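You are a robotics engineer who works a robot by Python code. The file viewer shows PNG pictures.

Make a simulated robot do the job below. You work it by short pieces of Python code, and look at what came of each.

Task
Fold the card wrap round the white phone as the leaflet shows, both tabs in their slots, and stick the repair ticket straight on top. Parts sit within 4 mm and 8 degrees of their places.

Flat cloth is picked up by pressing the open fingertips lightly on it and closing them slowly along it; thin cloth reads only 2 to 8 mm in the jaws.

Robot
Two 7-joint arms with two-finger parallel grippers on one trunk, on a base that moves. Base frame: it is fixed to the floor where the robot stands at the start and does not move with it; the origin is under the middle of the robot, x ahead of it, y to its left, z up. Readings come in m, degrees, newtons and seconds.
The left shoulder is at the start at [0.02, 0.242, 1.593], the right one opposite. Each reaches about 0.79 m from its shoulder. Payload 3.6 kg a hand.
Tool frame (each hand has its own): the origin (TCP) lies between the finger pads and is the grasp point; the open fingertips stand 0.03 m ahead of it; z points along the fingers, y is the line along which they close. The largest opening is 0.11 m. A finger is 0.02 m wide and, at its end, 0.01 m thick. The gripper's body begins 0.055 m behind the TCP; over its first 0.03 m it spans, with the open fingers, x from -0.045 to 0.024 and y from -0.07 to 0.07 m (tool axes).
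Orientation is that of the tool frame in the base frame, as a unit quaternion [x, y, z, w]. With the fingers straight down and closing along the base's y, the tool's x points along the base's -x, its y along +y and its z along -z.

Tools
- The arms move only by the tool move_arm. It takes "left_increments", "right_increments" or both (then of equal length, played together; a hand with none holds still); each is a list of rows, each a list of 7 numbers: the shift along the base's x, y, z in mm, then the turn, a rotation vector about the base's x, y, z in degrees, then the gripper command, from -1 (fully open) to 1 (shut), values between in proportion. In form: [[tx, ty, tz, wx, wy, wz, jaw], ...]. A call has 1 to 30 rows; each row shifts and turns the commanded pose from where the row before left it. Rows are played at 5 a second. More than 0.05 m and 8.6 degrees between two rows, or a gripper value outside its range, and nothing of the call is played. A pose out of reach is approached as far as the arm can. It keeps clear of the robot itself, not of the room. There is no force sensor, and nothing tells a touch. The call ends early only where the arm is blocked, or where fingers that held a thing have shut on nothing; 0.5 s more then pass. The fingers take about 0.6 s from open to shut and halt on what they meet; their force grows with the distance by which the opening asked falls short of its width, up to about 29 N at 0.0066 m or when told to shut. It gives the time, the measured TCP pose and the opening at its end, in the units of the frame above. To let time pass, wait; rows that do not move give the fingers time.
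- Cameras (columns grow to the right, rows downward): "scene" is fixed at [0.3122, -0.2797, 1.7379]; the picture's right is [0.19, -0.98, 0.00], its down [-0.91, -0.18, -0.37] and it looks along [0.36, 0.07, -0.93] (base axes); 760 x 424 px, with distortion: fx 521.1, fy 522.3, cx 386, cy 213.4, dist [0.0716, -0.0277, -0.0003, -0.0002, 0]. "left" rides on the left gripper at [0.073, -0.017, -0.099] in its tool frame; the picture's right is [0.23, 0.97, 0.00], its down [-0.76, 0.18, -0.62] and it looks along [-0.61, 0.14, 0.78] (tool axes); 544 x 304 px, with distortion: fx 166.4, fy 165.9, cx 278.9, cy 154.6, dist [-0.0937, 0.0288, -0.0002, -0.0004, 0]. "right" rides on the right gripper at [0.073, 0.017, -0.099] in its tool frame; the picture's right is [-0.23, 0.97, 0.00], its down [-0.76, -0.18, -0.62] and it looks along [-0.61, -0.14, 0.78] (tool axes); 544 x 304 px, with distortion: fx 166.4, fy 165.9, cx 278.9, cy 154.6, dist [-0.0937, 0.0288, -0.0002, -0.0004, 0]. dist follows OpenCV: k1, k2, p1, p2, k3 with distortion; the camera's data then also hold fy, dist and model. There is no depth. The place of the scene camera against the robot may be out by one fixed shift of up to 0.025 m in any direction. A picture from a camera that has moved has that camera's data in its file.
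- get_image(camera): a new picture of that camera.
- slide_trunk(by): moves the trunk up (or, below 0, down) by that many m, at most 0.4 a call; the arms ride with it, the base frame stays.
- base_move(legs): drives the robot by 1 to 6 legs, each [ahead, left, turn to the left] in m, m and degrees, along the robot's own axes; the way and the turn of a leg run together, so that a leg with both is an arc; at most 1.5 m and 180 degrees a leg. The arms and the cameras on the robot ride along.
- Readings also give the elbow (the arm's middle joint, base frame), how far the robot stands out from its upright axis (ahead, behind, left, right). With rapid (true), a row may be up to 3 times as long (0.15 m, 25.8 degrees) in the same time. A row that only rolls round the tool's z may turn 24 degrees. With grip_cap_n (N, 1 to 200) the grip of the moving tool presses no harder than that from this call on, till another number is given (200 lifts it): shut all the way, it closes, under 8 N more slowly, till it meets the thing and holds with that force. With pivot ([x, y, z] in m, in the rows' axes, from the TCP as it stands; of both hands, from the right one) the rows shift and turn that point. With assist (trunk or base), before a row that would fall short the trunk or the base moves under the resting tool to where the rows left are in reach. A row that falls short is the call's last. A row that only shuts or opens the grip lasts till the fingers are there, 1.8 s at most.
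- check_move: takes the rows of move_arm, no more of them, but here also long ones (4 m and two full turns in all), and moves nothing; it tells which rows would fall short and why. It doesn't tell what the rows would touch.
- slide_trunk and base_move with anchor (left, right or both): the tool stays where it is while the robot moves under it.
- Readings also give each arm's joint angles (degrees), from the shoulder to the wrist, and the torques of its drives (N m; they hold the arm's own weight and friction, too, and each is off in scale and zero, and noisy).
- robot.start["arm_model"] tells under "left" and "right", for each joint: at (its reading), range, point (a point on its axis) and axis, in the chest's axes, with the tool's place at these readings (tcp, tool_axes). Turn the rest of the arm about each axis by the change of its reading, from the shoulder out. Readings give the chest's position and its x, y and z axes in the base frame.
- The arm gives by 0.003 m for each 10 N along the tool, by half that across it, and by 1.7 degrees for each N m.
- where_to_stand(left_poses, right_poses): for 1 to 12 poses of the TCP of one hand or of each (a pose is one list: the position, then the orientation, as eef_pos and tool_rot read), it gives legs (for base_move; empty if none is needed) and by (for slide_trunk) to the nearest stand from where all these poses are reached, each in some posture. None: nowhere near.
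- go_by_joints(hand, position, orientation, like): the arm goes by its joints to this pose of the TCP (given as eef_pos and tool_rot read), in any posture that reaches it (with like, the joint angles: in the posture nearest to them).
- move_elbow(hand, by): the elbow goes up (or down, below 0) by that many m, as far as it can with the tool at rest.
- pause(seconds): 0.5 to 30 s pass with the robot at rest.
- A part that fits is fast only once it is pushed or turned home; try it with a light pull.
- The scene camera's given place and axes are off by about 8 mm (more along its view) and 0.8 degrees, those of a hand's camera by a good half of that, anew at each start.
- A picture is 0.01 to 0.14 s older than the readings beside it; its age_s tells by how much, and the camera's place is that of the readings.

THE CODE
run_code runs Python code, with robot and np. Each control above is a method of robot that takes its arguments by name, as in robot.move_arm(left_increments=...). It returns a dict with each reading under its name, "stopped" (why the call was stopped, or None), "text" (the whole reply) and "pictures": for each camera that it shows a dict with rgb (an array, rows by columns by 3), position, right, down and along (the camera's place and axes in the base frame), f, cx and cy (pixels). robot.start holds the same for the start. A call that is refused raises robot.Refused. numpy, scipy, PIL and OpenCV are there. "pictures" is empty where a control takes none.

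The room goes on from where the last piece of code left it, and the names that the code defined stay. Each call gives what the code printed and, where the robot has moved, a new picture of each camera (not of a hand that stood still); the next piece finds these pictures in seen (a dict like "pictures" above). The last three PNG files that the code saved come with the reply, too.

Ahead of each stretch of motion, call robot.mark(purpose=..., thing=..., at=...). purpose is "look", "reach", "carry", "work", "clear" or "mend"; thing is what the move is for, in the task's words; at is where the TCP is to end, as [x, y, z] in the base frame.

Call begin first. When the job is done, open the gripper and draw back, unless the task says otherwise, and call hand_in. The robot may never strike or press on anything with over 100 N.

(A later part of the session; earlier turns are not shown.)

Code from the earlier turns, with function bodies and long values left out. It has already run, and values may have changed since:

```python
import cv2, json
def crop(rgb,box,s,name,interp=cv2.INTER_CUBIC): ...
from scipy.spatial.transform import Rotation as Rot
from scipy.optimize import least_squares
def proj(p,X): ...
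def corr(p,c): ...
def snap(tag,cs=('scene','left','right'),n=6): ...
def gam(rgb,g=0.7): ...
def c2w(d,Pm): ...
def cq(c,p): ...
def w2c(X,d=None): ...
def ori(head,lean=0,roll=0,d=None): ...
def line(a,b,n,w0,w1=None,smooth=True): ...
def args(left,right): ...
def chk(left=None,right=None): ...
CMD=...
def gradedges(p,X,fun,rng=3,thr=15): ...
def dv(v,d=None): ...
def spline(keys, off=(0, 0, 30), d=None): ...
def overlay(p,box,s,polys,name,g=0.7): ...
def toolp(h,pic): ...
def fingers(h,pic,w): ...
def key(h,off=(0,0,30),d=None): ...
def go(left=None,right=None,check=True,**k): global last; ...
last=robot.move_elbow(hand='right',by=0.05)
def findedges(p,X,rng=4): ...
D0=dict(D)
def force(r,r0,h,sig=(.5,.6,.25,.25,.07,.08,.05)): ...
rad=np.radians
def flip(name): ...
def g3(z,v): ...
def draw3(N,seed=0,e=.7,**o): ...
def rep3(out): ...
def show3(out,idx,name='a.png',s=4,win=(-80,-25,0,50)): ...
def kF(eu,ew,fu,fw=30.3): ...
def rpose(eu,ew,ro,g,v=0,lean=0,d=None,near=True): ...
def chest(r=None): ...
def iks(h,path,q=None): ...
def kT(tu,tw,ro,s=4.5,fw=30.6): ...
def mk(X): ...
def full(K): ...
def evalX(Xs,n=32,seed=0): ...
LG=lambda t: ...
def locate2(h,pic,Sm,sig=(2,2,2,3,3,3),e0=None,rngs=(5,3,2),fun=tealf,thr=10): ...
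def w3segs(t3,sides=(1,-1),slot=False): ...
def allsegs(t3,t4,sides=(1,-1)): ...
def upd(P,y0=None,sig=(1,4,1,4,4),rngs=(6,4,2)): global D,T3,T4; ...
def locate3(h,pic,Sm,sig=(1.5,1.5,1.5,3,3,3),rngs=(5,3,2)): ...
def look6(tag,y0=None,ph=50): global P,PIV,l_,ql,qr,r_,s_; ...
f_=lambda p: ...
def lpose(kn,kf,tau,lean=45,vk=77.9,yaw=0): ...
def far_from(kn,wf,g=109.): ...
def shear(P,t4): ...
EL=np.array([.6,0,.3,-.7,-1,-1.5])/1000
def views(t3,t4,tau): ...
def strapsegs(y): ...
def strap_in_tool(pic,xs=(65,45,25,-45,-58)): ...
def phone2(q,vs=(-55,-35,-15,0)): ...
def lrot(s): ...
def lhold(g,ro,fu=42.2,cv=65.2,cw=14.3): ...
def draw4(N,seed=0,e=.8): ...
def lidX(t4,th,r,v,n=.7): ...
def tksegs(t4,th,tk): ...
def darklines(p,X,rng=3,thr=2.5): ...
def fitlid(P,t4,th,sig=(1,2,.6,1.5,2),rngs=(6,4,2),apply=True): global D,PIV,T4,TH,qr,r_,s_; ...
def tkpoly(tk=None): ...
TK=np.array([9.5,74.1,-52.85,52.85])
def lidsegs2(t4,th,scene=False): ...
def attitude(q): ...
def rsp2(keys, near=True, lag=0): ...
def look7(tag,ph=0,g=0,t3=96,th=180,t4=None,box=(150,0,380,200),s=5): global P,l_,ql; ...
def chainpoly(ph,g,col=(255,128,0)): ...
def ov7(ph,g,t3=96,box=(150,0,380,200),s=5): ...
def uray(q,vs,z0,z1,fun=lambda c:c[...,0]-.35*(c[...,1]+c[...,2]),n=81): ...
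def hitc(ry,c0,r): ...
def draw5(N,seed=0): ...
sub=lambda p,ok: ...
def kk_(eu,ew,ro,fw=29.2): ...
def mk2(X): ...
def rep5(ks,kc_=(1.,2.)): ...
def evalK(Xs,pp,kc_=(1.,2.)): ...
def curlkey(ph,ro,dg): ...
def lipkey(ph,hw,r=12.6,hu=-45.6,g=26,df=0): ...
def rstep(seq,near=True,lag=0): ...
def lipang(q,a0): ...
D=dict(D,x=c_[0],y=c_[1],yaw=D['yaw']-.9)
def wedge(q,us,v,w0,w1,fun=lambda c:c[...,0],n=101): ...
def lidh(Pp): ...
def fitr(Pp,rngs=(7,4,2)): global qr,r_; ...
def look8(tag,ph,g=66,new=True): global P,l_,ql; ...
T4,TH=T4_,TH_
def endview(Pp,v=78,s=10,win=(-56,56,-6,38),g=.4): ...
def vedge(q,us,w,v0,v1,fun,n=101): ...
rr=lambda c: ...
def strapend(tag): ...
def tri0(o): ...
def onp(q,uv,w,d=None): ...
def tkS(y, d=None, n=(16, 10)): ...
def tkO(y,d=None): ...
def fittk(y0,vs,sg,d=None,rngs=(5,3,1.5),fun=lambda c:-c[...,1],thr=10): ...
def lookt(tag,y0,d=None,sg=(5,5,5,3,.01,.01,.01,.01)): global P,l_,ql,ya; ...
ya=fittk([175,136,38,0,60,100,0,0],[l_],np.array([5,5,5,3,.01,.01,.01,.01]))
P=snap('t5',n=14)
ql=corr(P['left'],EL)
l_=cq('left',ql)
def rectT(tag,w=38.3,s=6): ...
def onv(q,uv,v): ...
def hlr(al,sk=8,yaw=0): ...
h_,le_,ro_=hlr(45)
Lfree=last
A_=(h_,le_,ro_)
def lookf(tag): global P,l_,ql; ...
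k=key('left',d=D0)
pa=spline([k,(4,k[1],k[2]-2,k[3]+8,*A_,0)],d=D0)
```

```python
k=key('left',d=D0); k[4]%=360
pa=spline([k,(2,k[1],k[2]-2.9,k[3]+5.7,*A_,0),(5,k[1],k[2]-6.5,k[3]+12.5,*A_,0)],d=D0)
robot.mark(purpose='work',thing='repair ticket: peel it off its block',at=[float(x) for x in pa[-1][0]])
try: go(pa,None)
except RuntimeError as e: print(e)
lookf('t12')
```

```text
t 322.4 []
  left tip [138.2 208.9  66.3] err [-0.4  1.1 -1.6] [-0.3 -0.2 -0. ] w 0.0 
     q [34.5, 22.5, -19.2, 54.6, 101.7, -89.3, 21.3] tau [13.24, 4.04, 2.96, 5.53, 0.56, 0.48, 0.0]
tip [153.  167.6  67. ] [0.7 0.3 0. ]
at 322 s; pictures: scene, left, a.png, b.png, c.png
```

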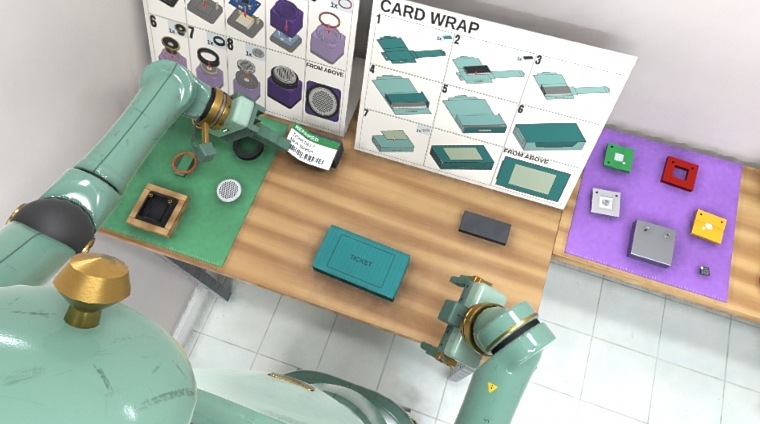

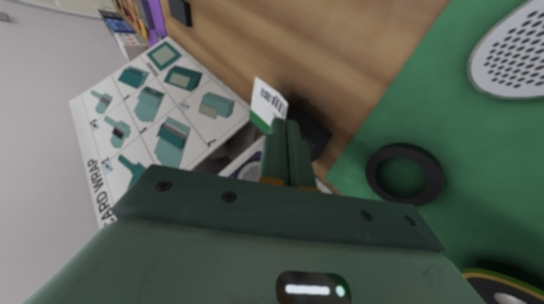

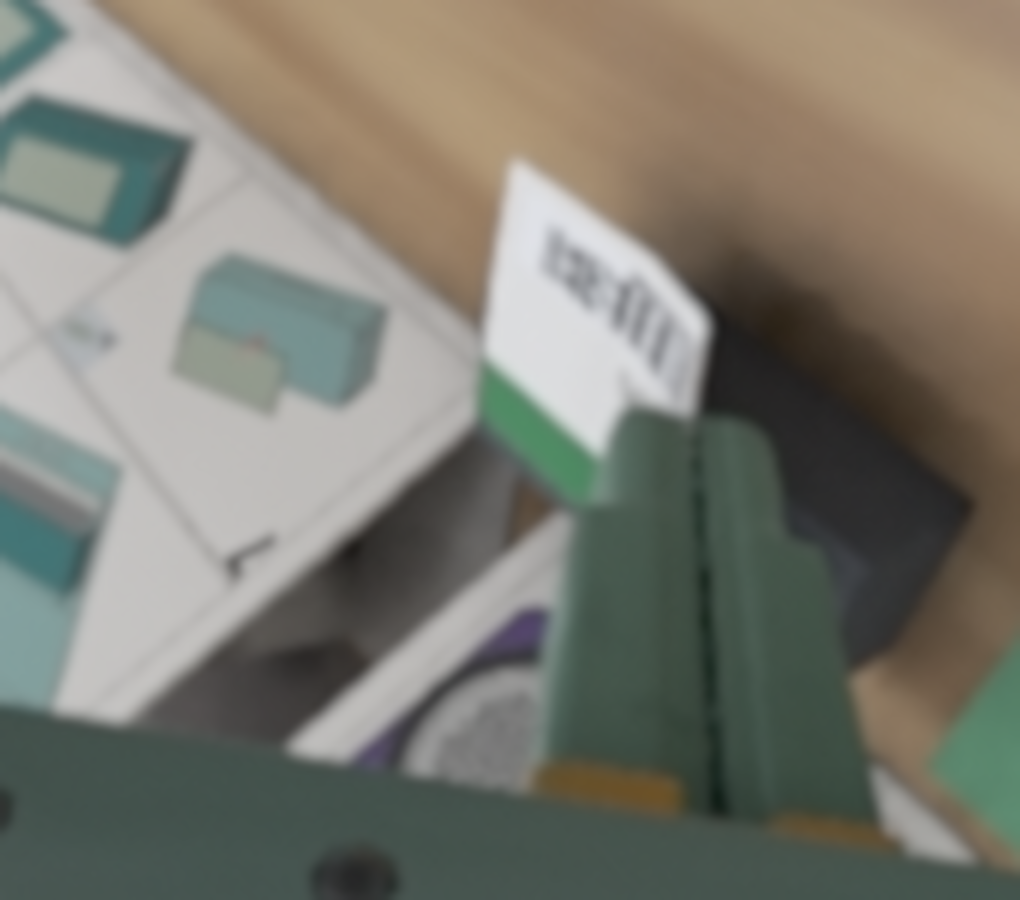

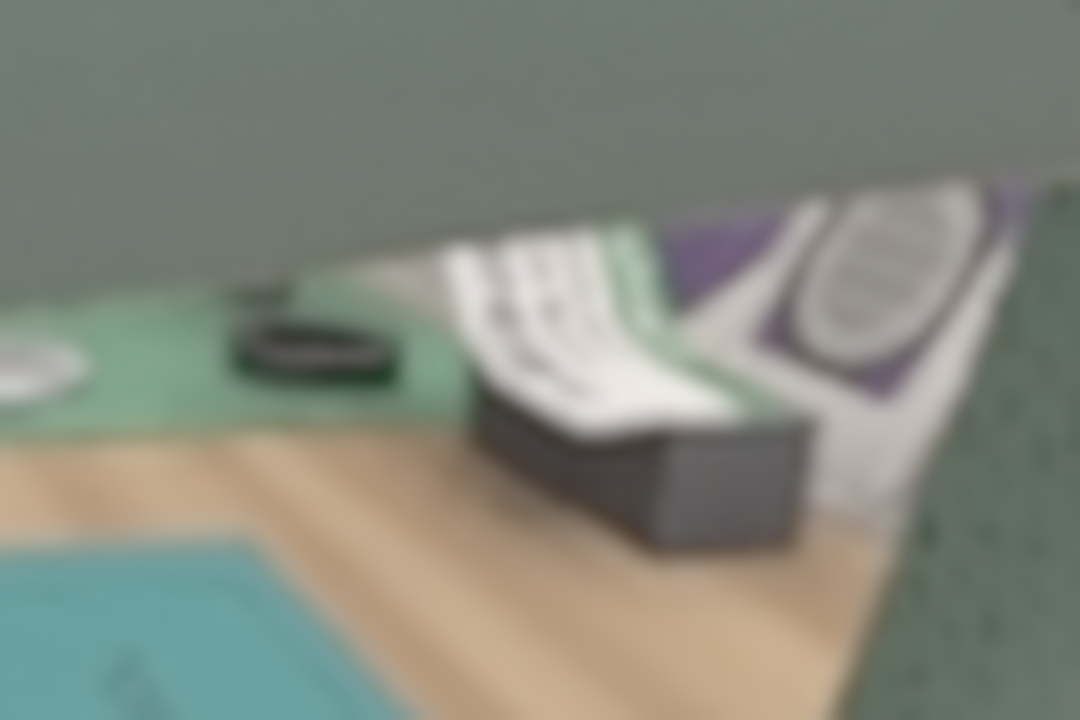

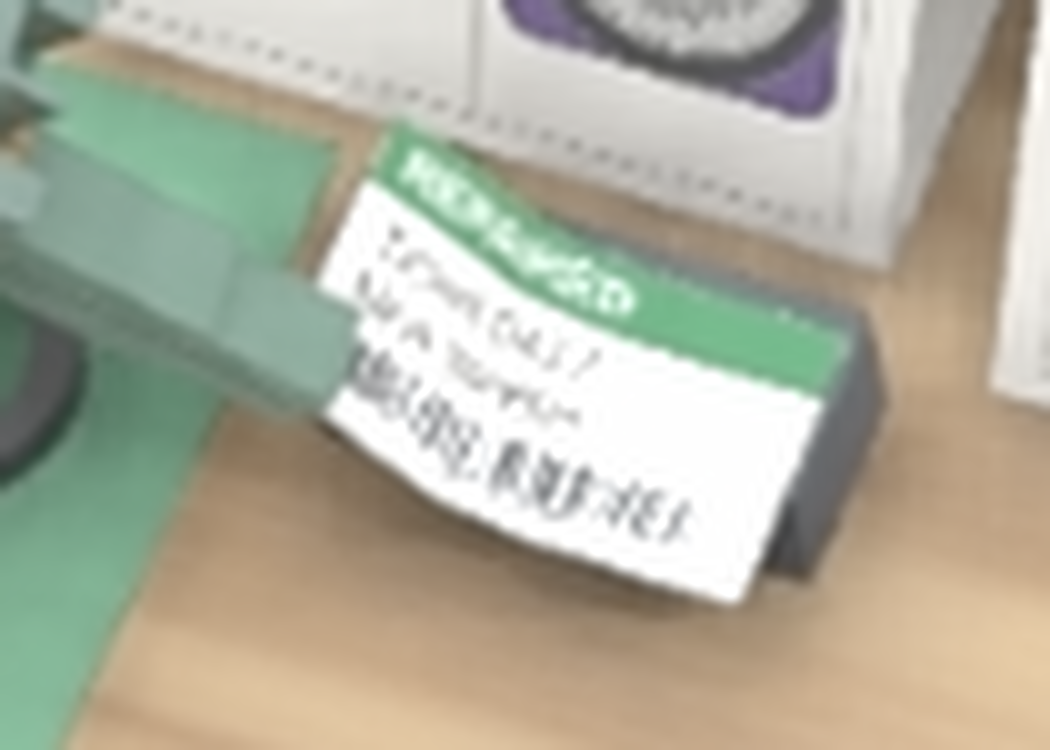

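```python
k=key('left',d=D0); k[4]%=360
pa=spline([k,(3,k[1],k[2]-8.3,k[3]+12,*A_,0),(6,k[1],k[2]-17,k[3]+28.5,*A_,0),(10,k[1],k[2]-25,k[3]+48,*A_,0)],d=D0)
robot.mark(purpose='work',thing='repair ticket: peel it off its block',at=[float(x) for x in pa[-1][0]])
try: go(pa,None)
except RuntimeError as e: print(e)
lookf('t13')
```

```text
t 325.0 []
  left tip [141.2 183.4 114.6] err [ 1.   0.5 -1.3] [-0.3 -0.2 -0. ] w 0.0 
     q [33.9, 24.4, -21.5, 67.4, 102.2, -91.3, 34.0] tau [14.01, 4.12, 3.47, 5.42, 0.67, 0.42, 0.03]
tip [154.9 141.7 112.9] [-0.2  1.3  1.8]
at 325 s; pictures: scene, left, a.png, b.png, c.png
```

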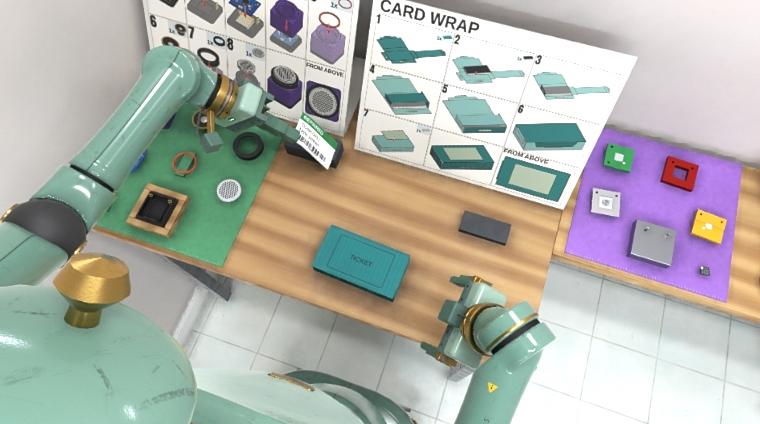

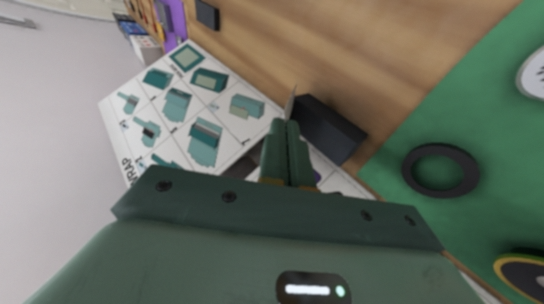

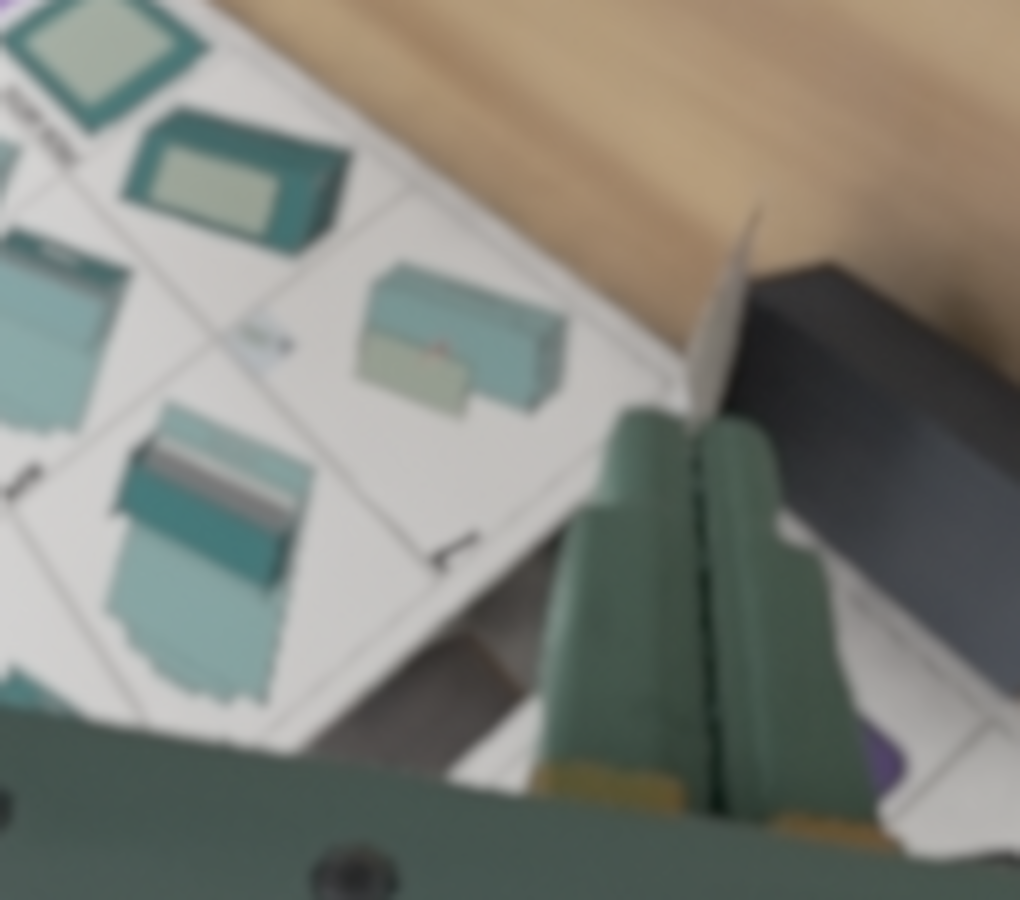

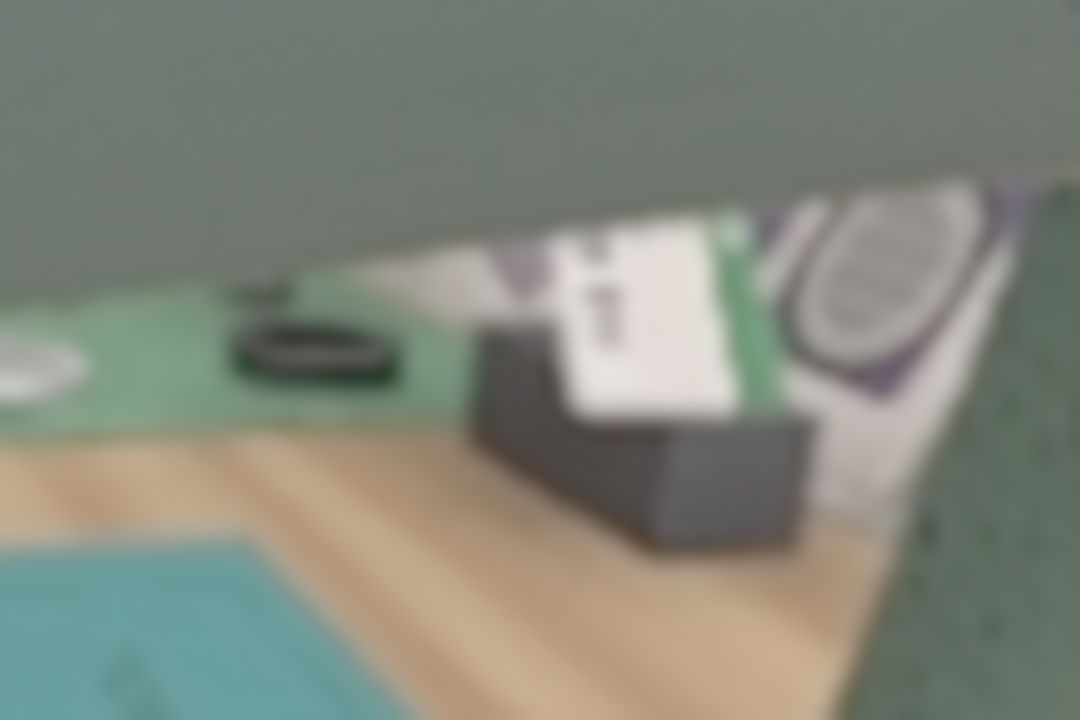

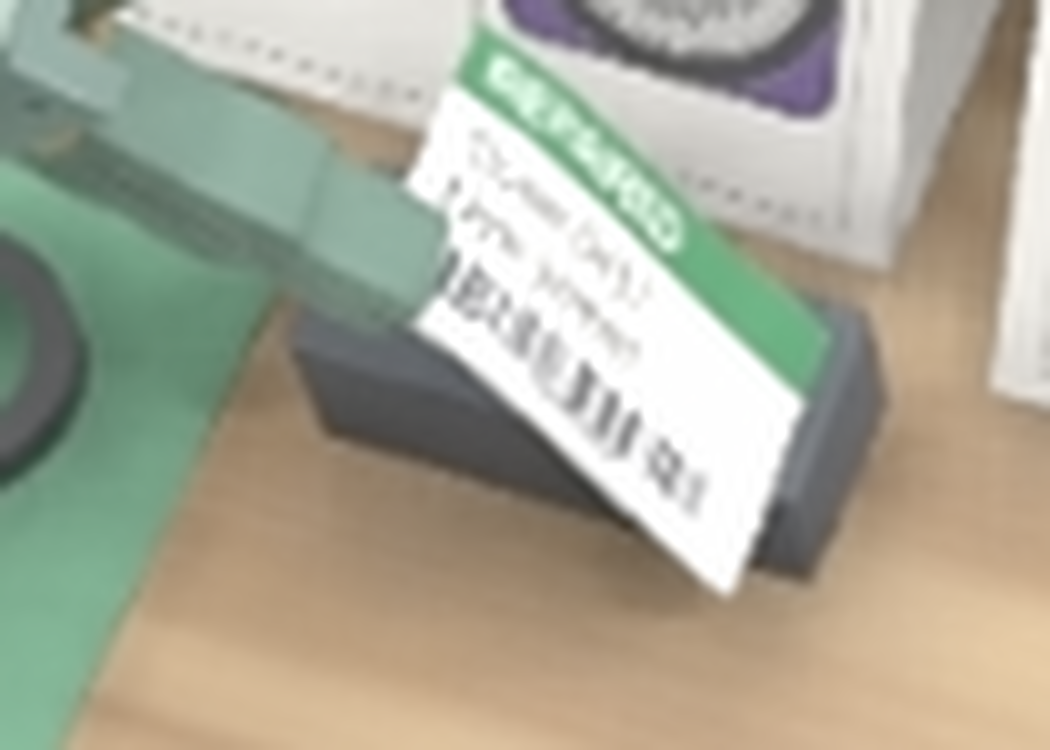

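```python
fitlid(P,90,180,sig=(3,3,2,2,.5),rngs=(6,4,2)); fitlid(P,T4,180,sig=(3,3,2,2,.5),rngs=(3,2))
print('card',w2c(c2w(D,[0,0,0]),D0).round(1),D['yaw']-D0['yaw'],'frame centre',lidX(T4,TH,41.8,0).round(1))
FC=lidX(T4,TH,41.8,0); k=key('left'); k[4]%=360; print(np.round(k,1))
tg=(FC[0]-21,-50+52.7-.5,FC[2]+74.9+2+9)
pa=spline([k,(3,k[1]-6,k[2]-7,k[3]+14,k[4],*A_[1:],0),(9,60,88,136,(k[4]+A_[0])/2,*A_[1:],0),(15,tg[0]+5,tg[1]+6,tg[2]+7,*A_,0),(18,*tg,*A_,0)])
chk(pa)
robot.mark(purpose='carry',thing='repair ticket',at=[float(x) for x in pa[-1][0]])
go(pa,None); Lfree=last
def lookg(tag):
    global P,ql,l_
    P=snap(tag,n=8); ql=corr(P['left'],EL); l_=cq('left',ql); p,R=toolp('left',ql); print('tip',w2c(p+R@[0,0,.03]).round(1),force(last,Lfree,'left')[0])
    crop(gam(P['left']['rgb'],.7),(200,40,380,200),6,'a.png',cv2.INTER_LANCZOS4); crop(gam(P['right']['rgb'][::-1,::-1],.5),(215,100,320,190),10,'b.png',cv2.INTER_LANCZOS4); crop(gam(P['scene']['rgb'],.6),(295,205,420,310),9,'c.png',cv2.INTER_LANCZOS4)
lookg('t14')
```

```text
lid fit [56, 38, 52, 24] rms 0.53 [  0.1   1.    0.2  90.6 180.3  -1.2  -1.3  -0.2   2.3  -5.6  -0.8]
lid fit [56, 38, 52, 24] rms 0.53 [  0.    0.   -0.   90.7 180.3  -1.2  -1.3  -0.2   2.3  -5.6  -0.8]
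card [  2.6 -31.1   0. ] -3.4620709022529965 frame centre [-1.   0.  29.9]
[  0.  140.5 181.5 115.8 189.1   5.6  45.3   0. ]
every row is in reach
t 329.1 []
  left tip [-20.7   1.8 115.4] err [ 1.2 -0.3 -0.5] [-0.2 -0.2 -0.1] w 0.0 
     q [11.2, 21.0, -34.7, 109.3, 77.1, -81.9, 60.5] tau [7.5, 0.61, 2.59, 6.47, 0.45, 0.64, 0.05]
tip [-22.6   0.8 116.1] [0. 0. 0.]
at 329 s; pictures: scene, left, a.png, b.png, c.png
```

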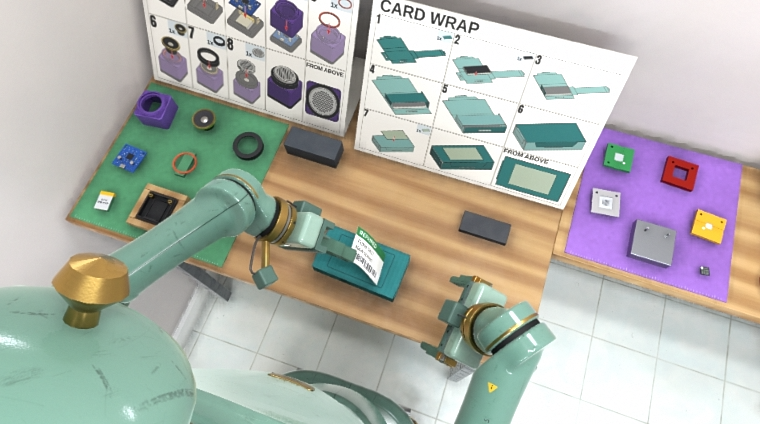

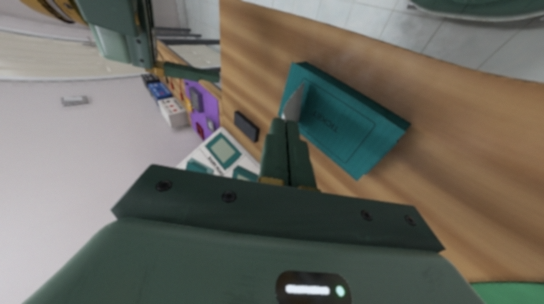

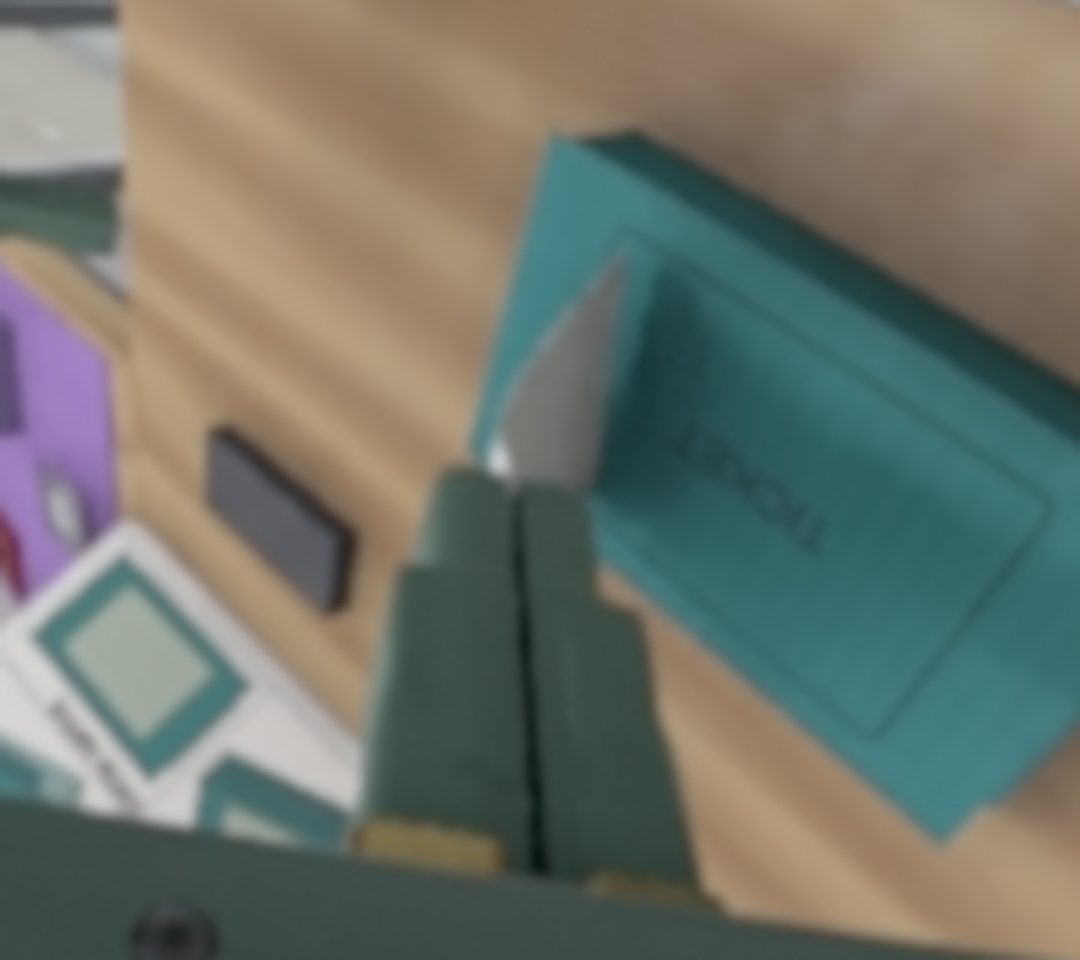

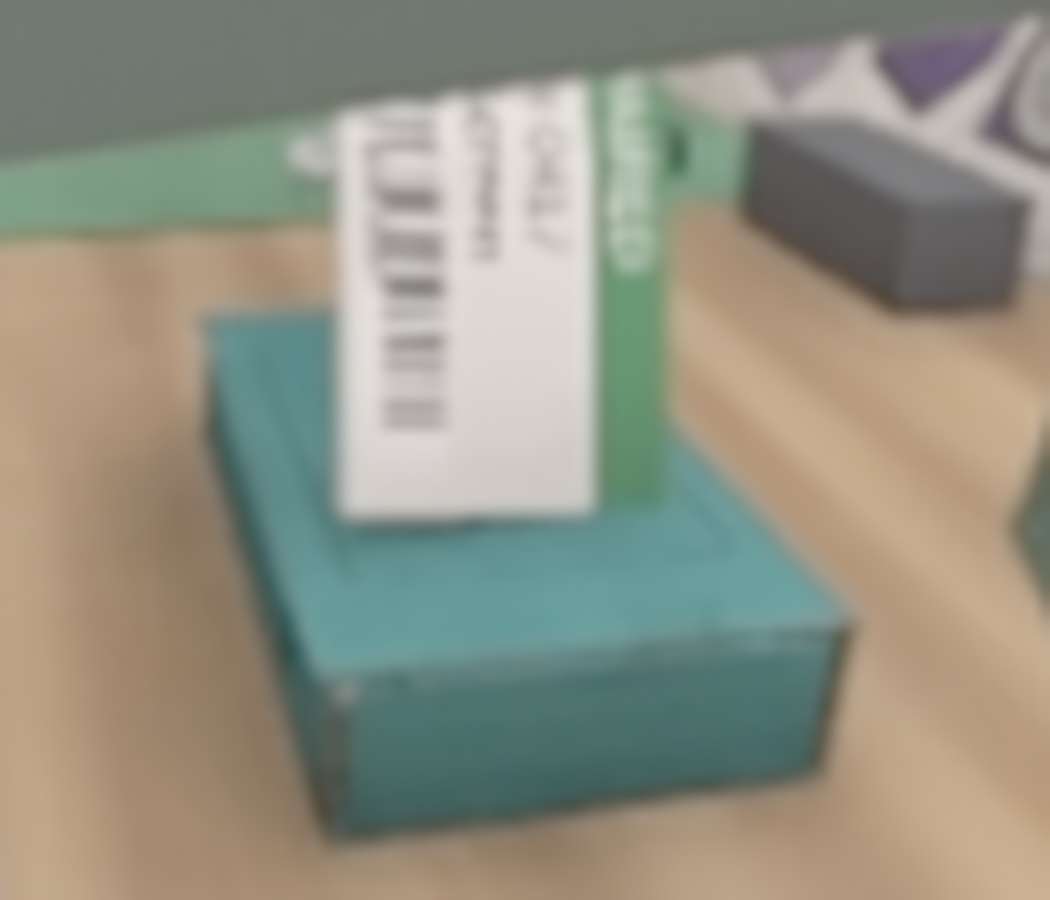

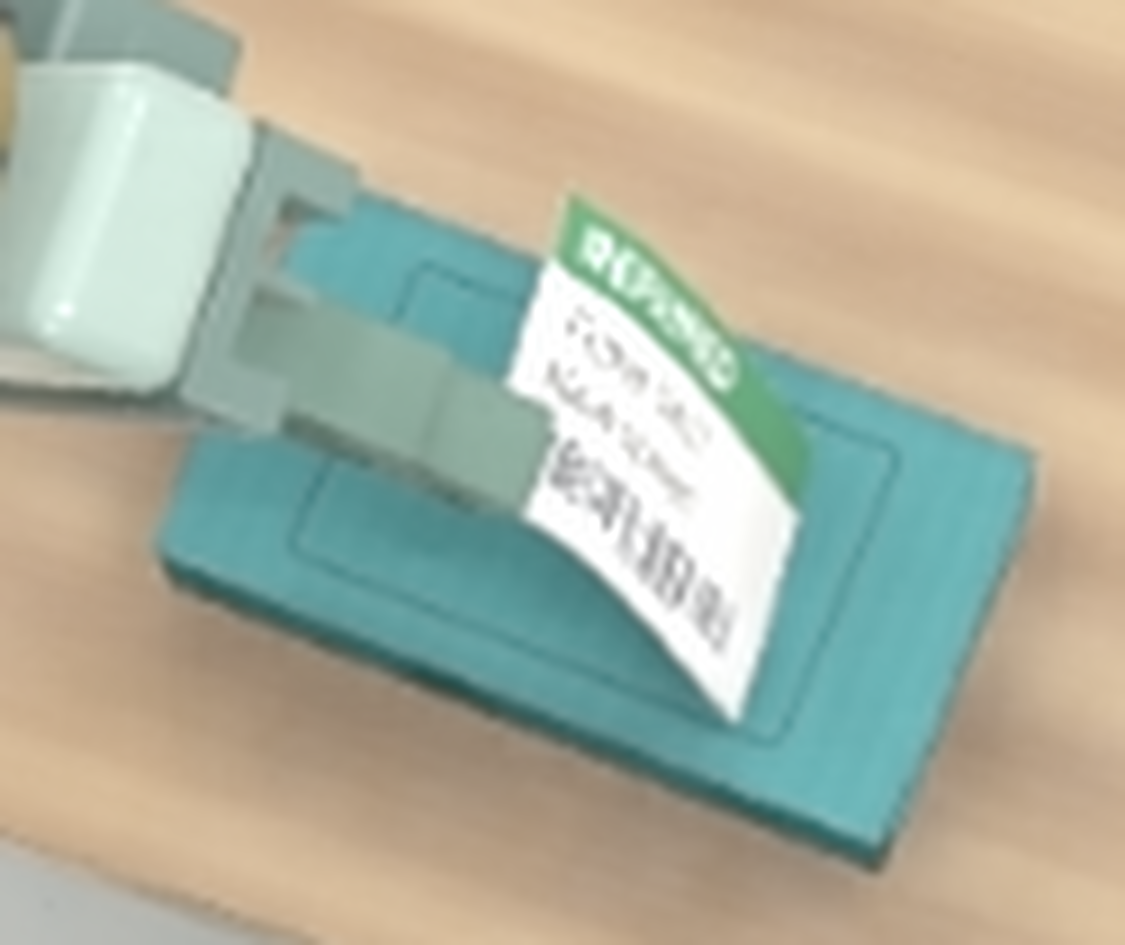

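```python
def chainT(y,a,s):
    # y: hinge-1 centre (3), yaw, pitch, slopes of the 5 strips; a across (-30..30), s along from the held end (0..100)
    a,s=np.broadcast_arrays(np.asarray(a,float),np.asarray(s,float)); z=np.r_[20*np.exp(1j*rad(y[5])),0,-np.cumsum(20*np.exp(1j*rad(y[6:10])))]
    zz=np.interp(s,np.arange(6)*20,z.real)+1j*np.interp(s,np.arange(6)*20,z.imag)
    return np.stack([a,zz.real,zz.imag],-1)@Rot.from_euler('ZY',y[3:5],degrees=True).as_matrix().T+y[:3]
def chainS(y):
    S=[]
    for s in np.arange(3,99,4.):
        S+=[[(-30,s),(-30,s+.5),(-30.5,s)],[(y[10],s),(y[10],s+.5),(y[10]+.5,s)]]
    for a in np.arange(-27,15,4.): S+=[[(a,100),(a+.5,100),(a,99.5)],[(a,0),(a+.5,0),(a,.5)]]
    S=np.array(S); X=chainT(y,S[...,0],S[...,1]); e=(S[:,0,1]==100)|(S[:,0,1]==0); X[e,2]=2*X[e,0]-X[e,2]; return c2w(D,X)
def chainO(y):
    ss=np.arange(6)*20.; return [(c2w(D,np.vstack([chainT(y,-30,ss),chainT(y,30,ss[::-1]),chainT(y,-30,[0])])),(255,0,0))]
def regcam(q,rngs=(4,2)):
    # small turn of a camera so that the lid and its frame fit
    y=np.zeros(6); XX=[(c2w(D,lidsegs2(T4,TH)[:38]),findedges),(c2w(D,tksegs(T4,TH,TK)),darklines)]
    for rng in rngs:
        M=[fn(corr(q,y/1000),X,rng) for X,fn in XX]
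        def rs(z):
            r=np.concatenate([((proj(corr(q,z/1000),X[m[:,0].astype(int),0])-m[:,1:3])*m[:,3:5]).sum(1)/.3 for (X,_),m in zip(XX,M) if len(m)]); return np.r_[np.sign(r)*np.sqrt(4*np.log1p(r*r/4)),z/[1.3,1.3,1.3,3,3,3]]
        y=least_squares(rs,y).x
    print('reg',[len(m) for m in M],y.round(1)); return corr(q,y/1000)
def cams(P): return regcam(cq('scene',P['scene']),(2,1.5)),regcam(cq('right',corr(P['right'],np.array([-1.2,-1.3,-.2,2.3,-5.6,-.8])/1000)),(2,1.5)),regcam(cq('left',corr(P['left'],EL)))
VS=cams(P)
sc=lambda x,y:(295+x/9-.5,205+y/9-.5); rc=lambda x,y:(543-(215+x/10-.5),303-(100+y/10-.5)); lcm=lambda x,y:(200+x/6-.5,40+y/6-.5)
OB=[(0,30,0,sc(574,192)),(0,-30,100,sc(738,722)),(0,30,100,sc(815,447)),(0,16,0,sc(549,258)),(0,16,100,sc(800,515)),(1,-30,100,rc(337,522)),(1,16,100,rc(600,513)),(2,-30,100,lcm(630,252))]
yt0=np.array([-1,-8,108,0,0,45,55,62,65,66,16.]); sgt=np.array([5,4,4,8,8,1.5,8,8,8,8,.5])
def pri(y): return np.r_[(y[9]-y[8]-.08*(y[6]-y[5]))/1.5,(y[8]-y[7]-.25*(y[6]-y[5]))/1.5]
s=least_squares(lambda y:np.r_[np.concatenate([(proj(VS[c],c2w(D,chainT(y,a,s_2)))-uv)/.4 for c,a,s_2,uv in OB]),(y-yt0)/sgt,pri(y)],yt0); yt=s.x; print(yt.round(1),s.fun[:16].round(1))
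def fitchain(y0,vs,sg,pri=lambda y:[],obs=[],rngs=(2,1.2)):
    y=np.array(y0,float)
    for rng in rngs:
        M=[gradedges(p,chainS(y),lambda c:-c[...,0],rng,30) for p in vs]
        def rs(z):
            X=chainS(z)[:,0]; r=np.concatenate([(((proj(p,X[m[:,0].astype(int)])-m[:,1:3])*m[:,3:5]).sum(1)+.3)/.25 for p,m in zip(vs,M) if len(m)])
            return np.concatenate([np.sign(r)*np.sqrt(4*np.log1p(r*r/4)),(z-y0)/sg,pri(z)]+[(proj(VS[c],c2w(D,chainT(z,a,s_2)))-uv)/.4 for c,a,s_2,uv in obs])
        s=least_squares(rs,y); y=s.x
    print([len(m) for m in M],s.fun.std().round(2),y.round(1)); print('end',chainT(y,[-30,0,30],100).round(1).tolist(),'h1',chainT(y,[-30,0,30],20).round(1).tolist()); return y
yt=fitchain(yt,VS[:2],sgt,pri,OB)
def showchain(y):
    po=chainO(y)+[(X,(255,255,0)) for X,_ in tkpoly()]
    overlay(VS[0],(295,205,420,310),9,po,'c.png',.6); overlay(VS[1],(224,114,329,204),10,po,'b.png',.5); flip('b.png'); overlay(VS[2],(200,40,380,200),6,po,'a.png',.7)
showchain(yt)
p,R=toolp('left',ql); print('in tool',((c2w(D,chainT(yt,[-30,-10,30,-30,30],[0,0,0,20,20]))-p)@R*1000).round(1))
```

```text
reg [16, 34] [ 0.  -0.1  0.  -0.   0.6 -1. ]
reg [13, 15] [ 0.4  0.  -0.5  0.1  0.6 -0.1]
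reg [31, 32] [0.5 0.9 1.3 2.5 1.3 1.9]
[  0.7  -5.1 105.2   7.3   7.3  45.   57.7  64.   67.2  68.2  16. ] [-0.4  0.1 -0.4  0.4  0.6  0.3  0.5  0.  -0.3 -1.2 -1.9  0.9  0.2 -0.1  0.6 -1.5]
[66, 44] 0.57 [  0.5  -5.6 106.3   8.    7.4  44.6  59.4  64.4  67.7  68.6  14.6]
end [[-33.5, -44.4, 38.4], [-4.1, -40.3, 34.5], [25.4, -36.1, 30.6]] h1 [[-29.0, -9.7, 110.2], [0.5, -5.6, 106.3], [30.0, -1.4, 102.4]]
in tool [[  5.3  -3.   20.8]
 [-14.1   0.9  23.4]
 [-53.    8.7  28.6]
 [  7.9  -3.2  40.6]
 [-50.4   8.4  48.4]]
at 329 s; pictures: c.png, b.png, a.png
```

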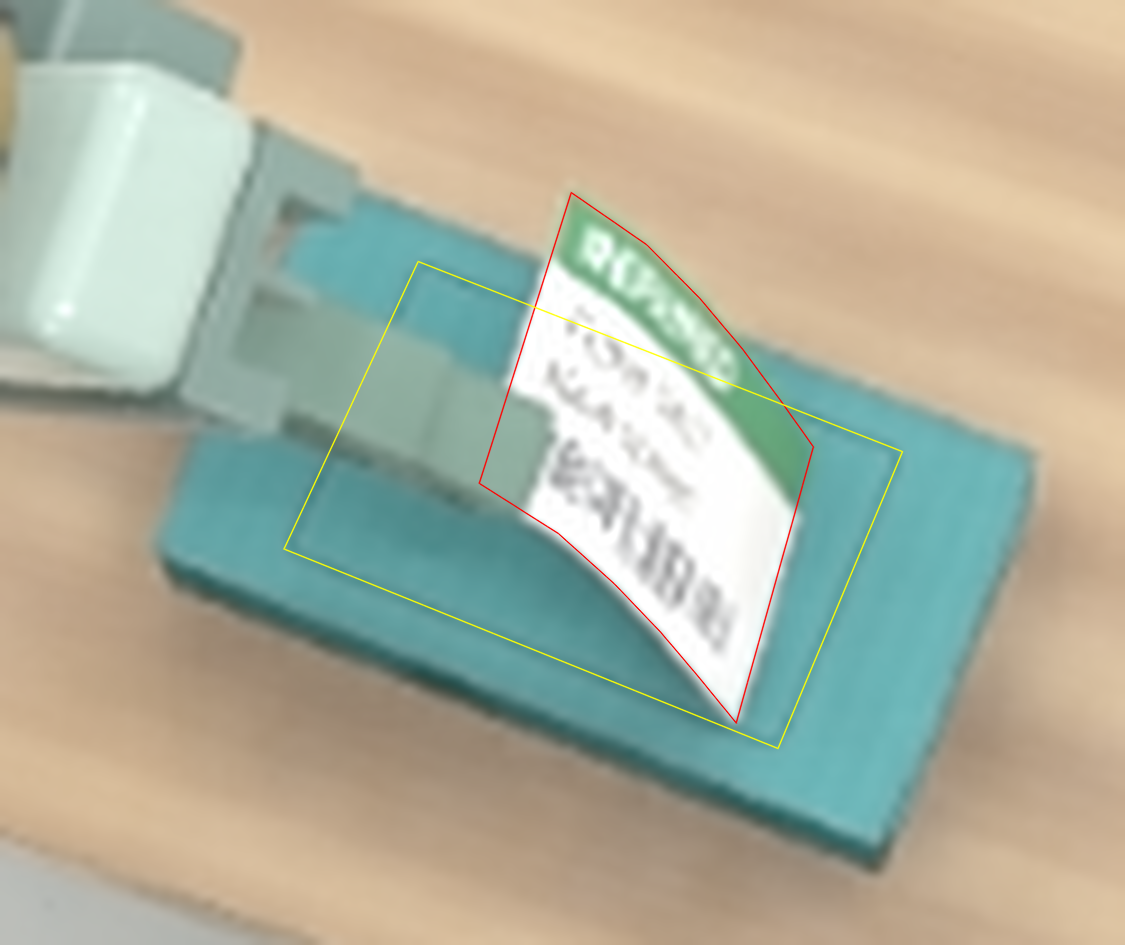

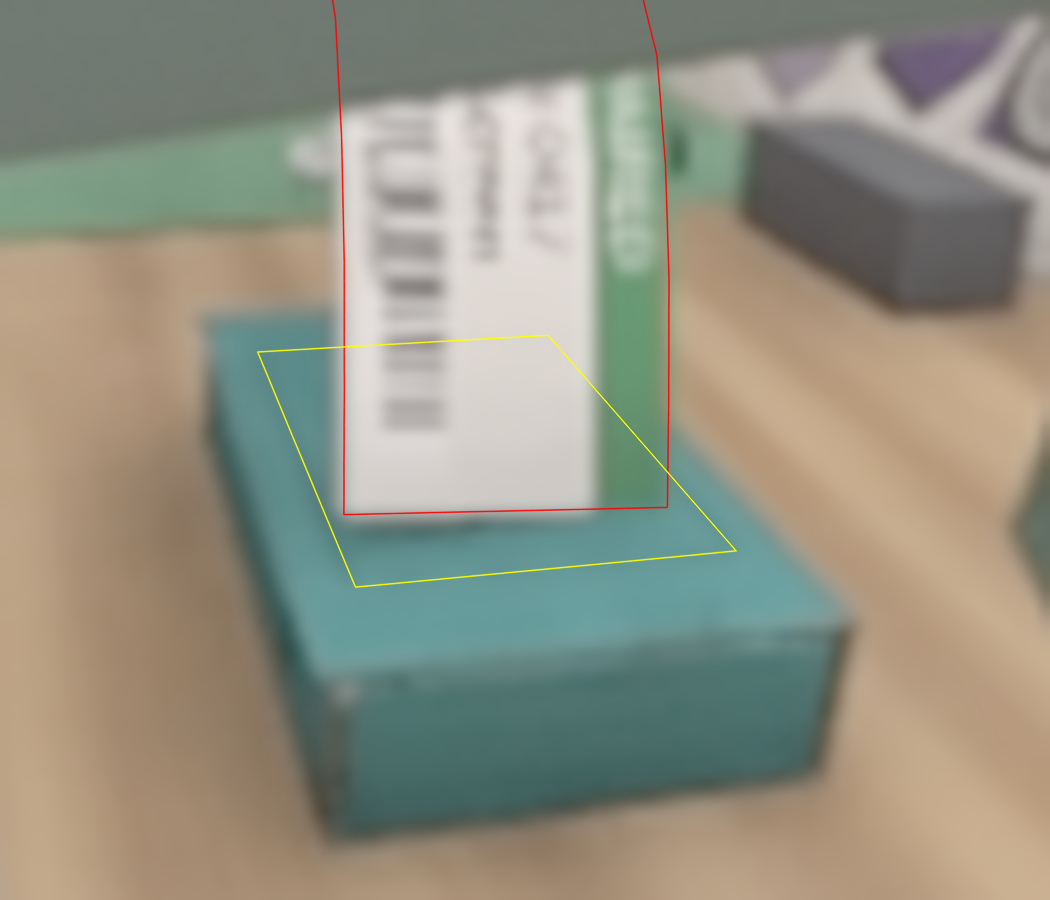

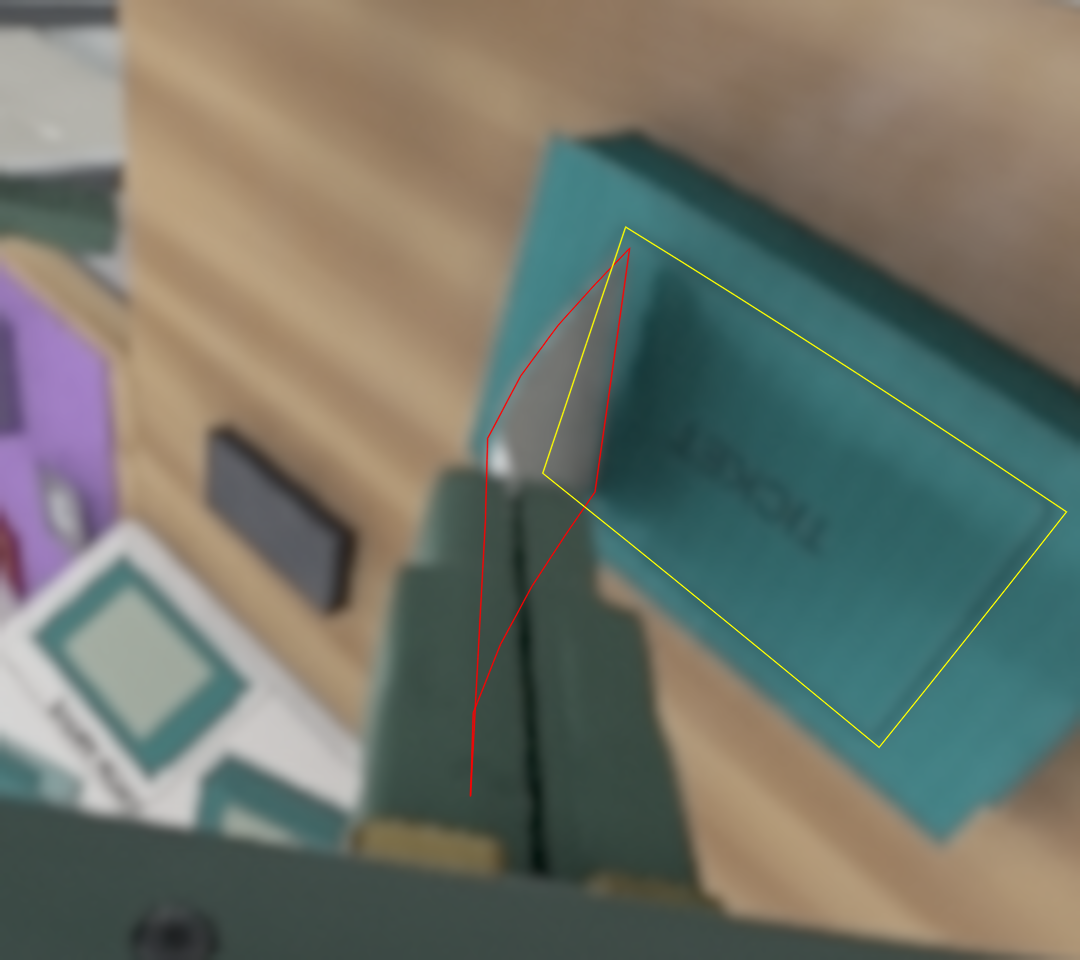

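```python
RD=Rot.from_euler('z',D['yaw'],degrees=True).as_matrix()
def moved(pose_,Rc_,piv,sh):
    Rw=RD@Rc_@RD.T; c=c2w(D,piv); return c+Rw@(pose_[0]-c)+dv(sh),Rw@pose_[1]
Rc_=Rot.from_euler('ZY',yt[3:5],degrees=True).as_matrix().T; y_=yt.copy(); y_[3:5]=0; e_=chainT(y_,0,100); sh=np.array([FC[0],-50,FC[2]+8])-e_; print(e_.round(1),sh.round(1))
tgt=moved(CMD['left'],Rc_,yt[:3],sh); pa=line(CMD['left'],tgt,6,0)
pa=[(p+dv([0,0,h]),R,g) for (p,R,g),h in zip(pa,[2.5,3.5,3,2,1,0])]
robot.mark(purpose='carry',thing='repair ticket',at=[float(x) for x in pa[-1][0]])
go(pa,None); Lfree=last
def lookh(tag,y0,sg=sgt,pr=pri,rngs=(4,2,1.2)):
    global P,ql,VS,yt
    P=snap(tag,n=8); ql=corr(P['left'],EL); VS=cams(P); yt=fitchain(y0,VS[:2],sg,pr,rngs=rngs); showchain(yt); p,R=toolp('left',ql)
    print('tip',w2c(p+R@[0,0,.03]).round(1),force(last,Lfree,'left')[0],'in tool',((c2w(D,chainT(yt,[-30,30,-30,30],[0,0,20,20]))-p)@R*1000).round(1).tolist())
y_[:3]+=sh; lookh('t15',y_)
```

```text
[  0.5 -39.3  33.9] [ -1.5 -10.7   4. ]
t 330.6 []
  left tip [-22.8  -5.4 115.5] err [ 0.3  0.1 -1.5] [-0.   0.1  0.2] w 0.0 
     q [11.6, 20.4, -35.4, 108.5, 77.4, -81.2, 49.5] tau [7.84, -0.45, 2.45, 6.2, 0.37, 0.73, 0.02]
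reg [15, 33] [ 0.1 -0.1 -0.4 -0.   0.7 -1.3]
reg [12, 11] [ 0.3  0.1 -0.3 -0.1  0.   0.3]
reg [36, 32] [-0.   0.8  1.   4.   2.2  0.2]
[64, 45] 0.68 [ -0.3 -14.4 107.2   4.9   5.9  44.   58.9  64.7  68.4  71.   14.2]
end [[-34.7, -50.3, 37.9], [-5.0, -47.7, 34.8], [24.7, -45.2, 31.7]] h1 [[-30.1, -17.0, 110.3], [-0.3, -14.4, 107.2], [29.4, -11.9, 104.1]]
tip [-23.3  -6.2 114.1] [0. 0. 0.] in tool [[4.4, -5.5, 19.7], [-51.9, 13.4, 28.1], [7.1, -6.2, 39.5], [-49.2, 12.8, 47.9]]
at 331 s; pictures: scene, left, c.png, b.png, a.png
```

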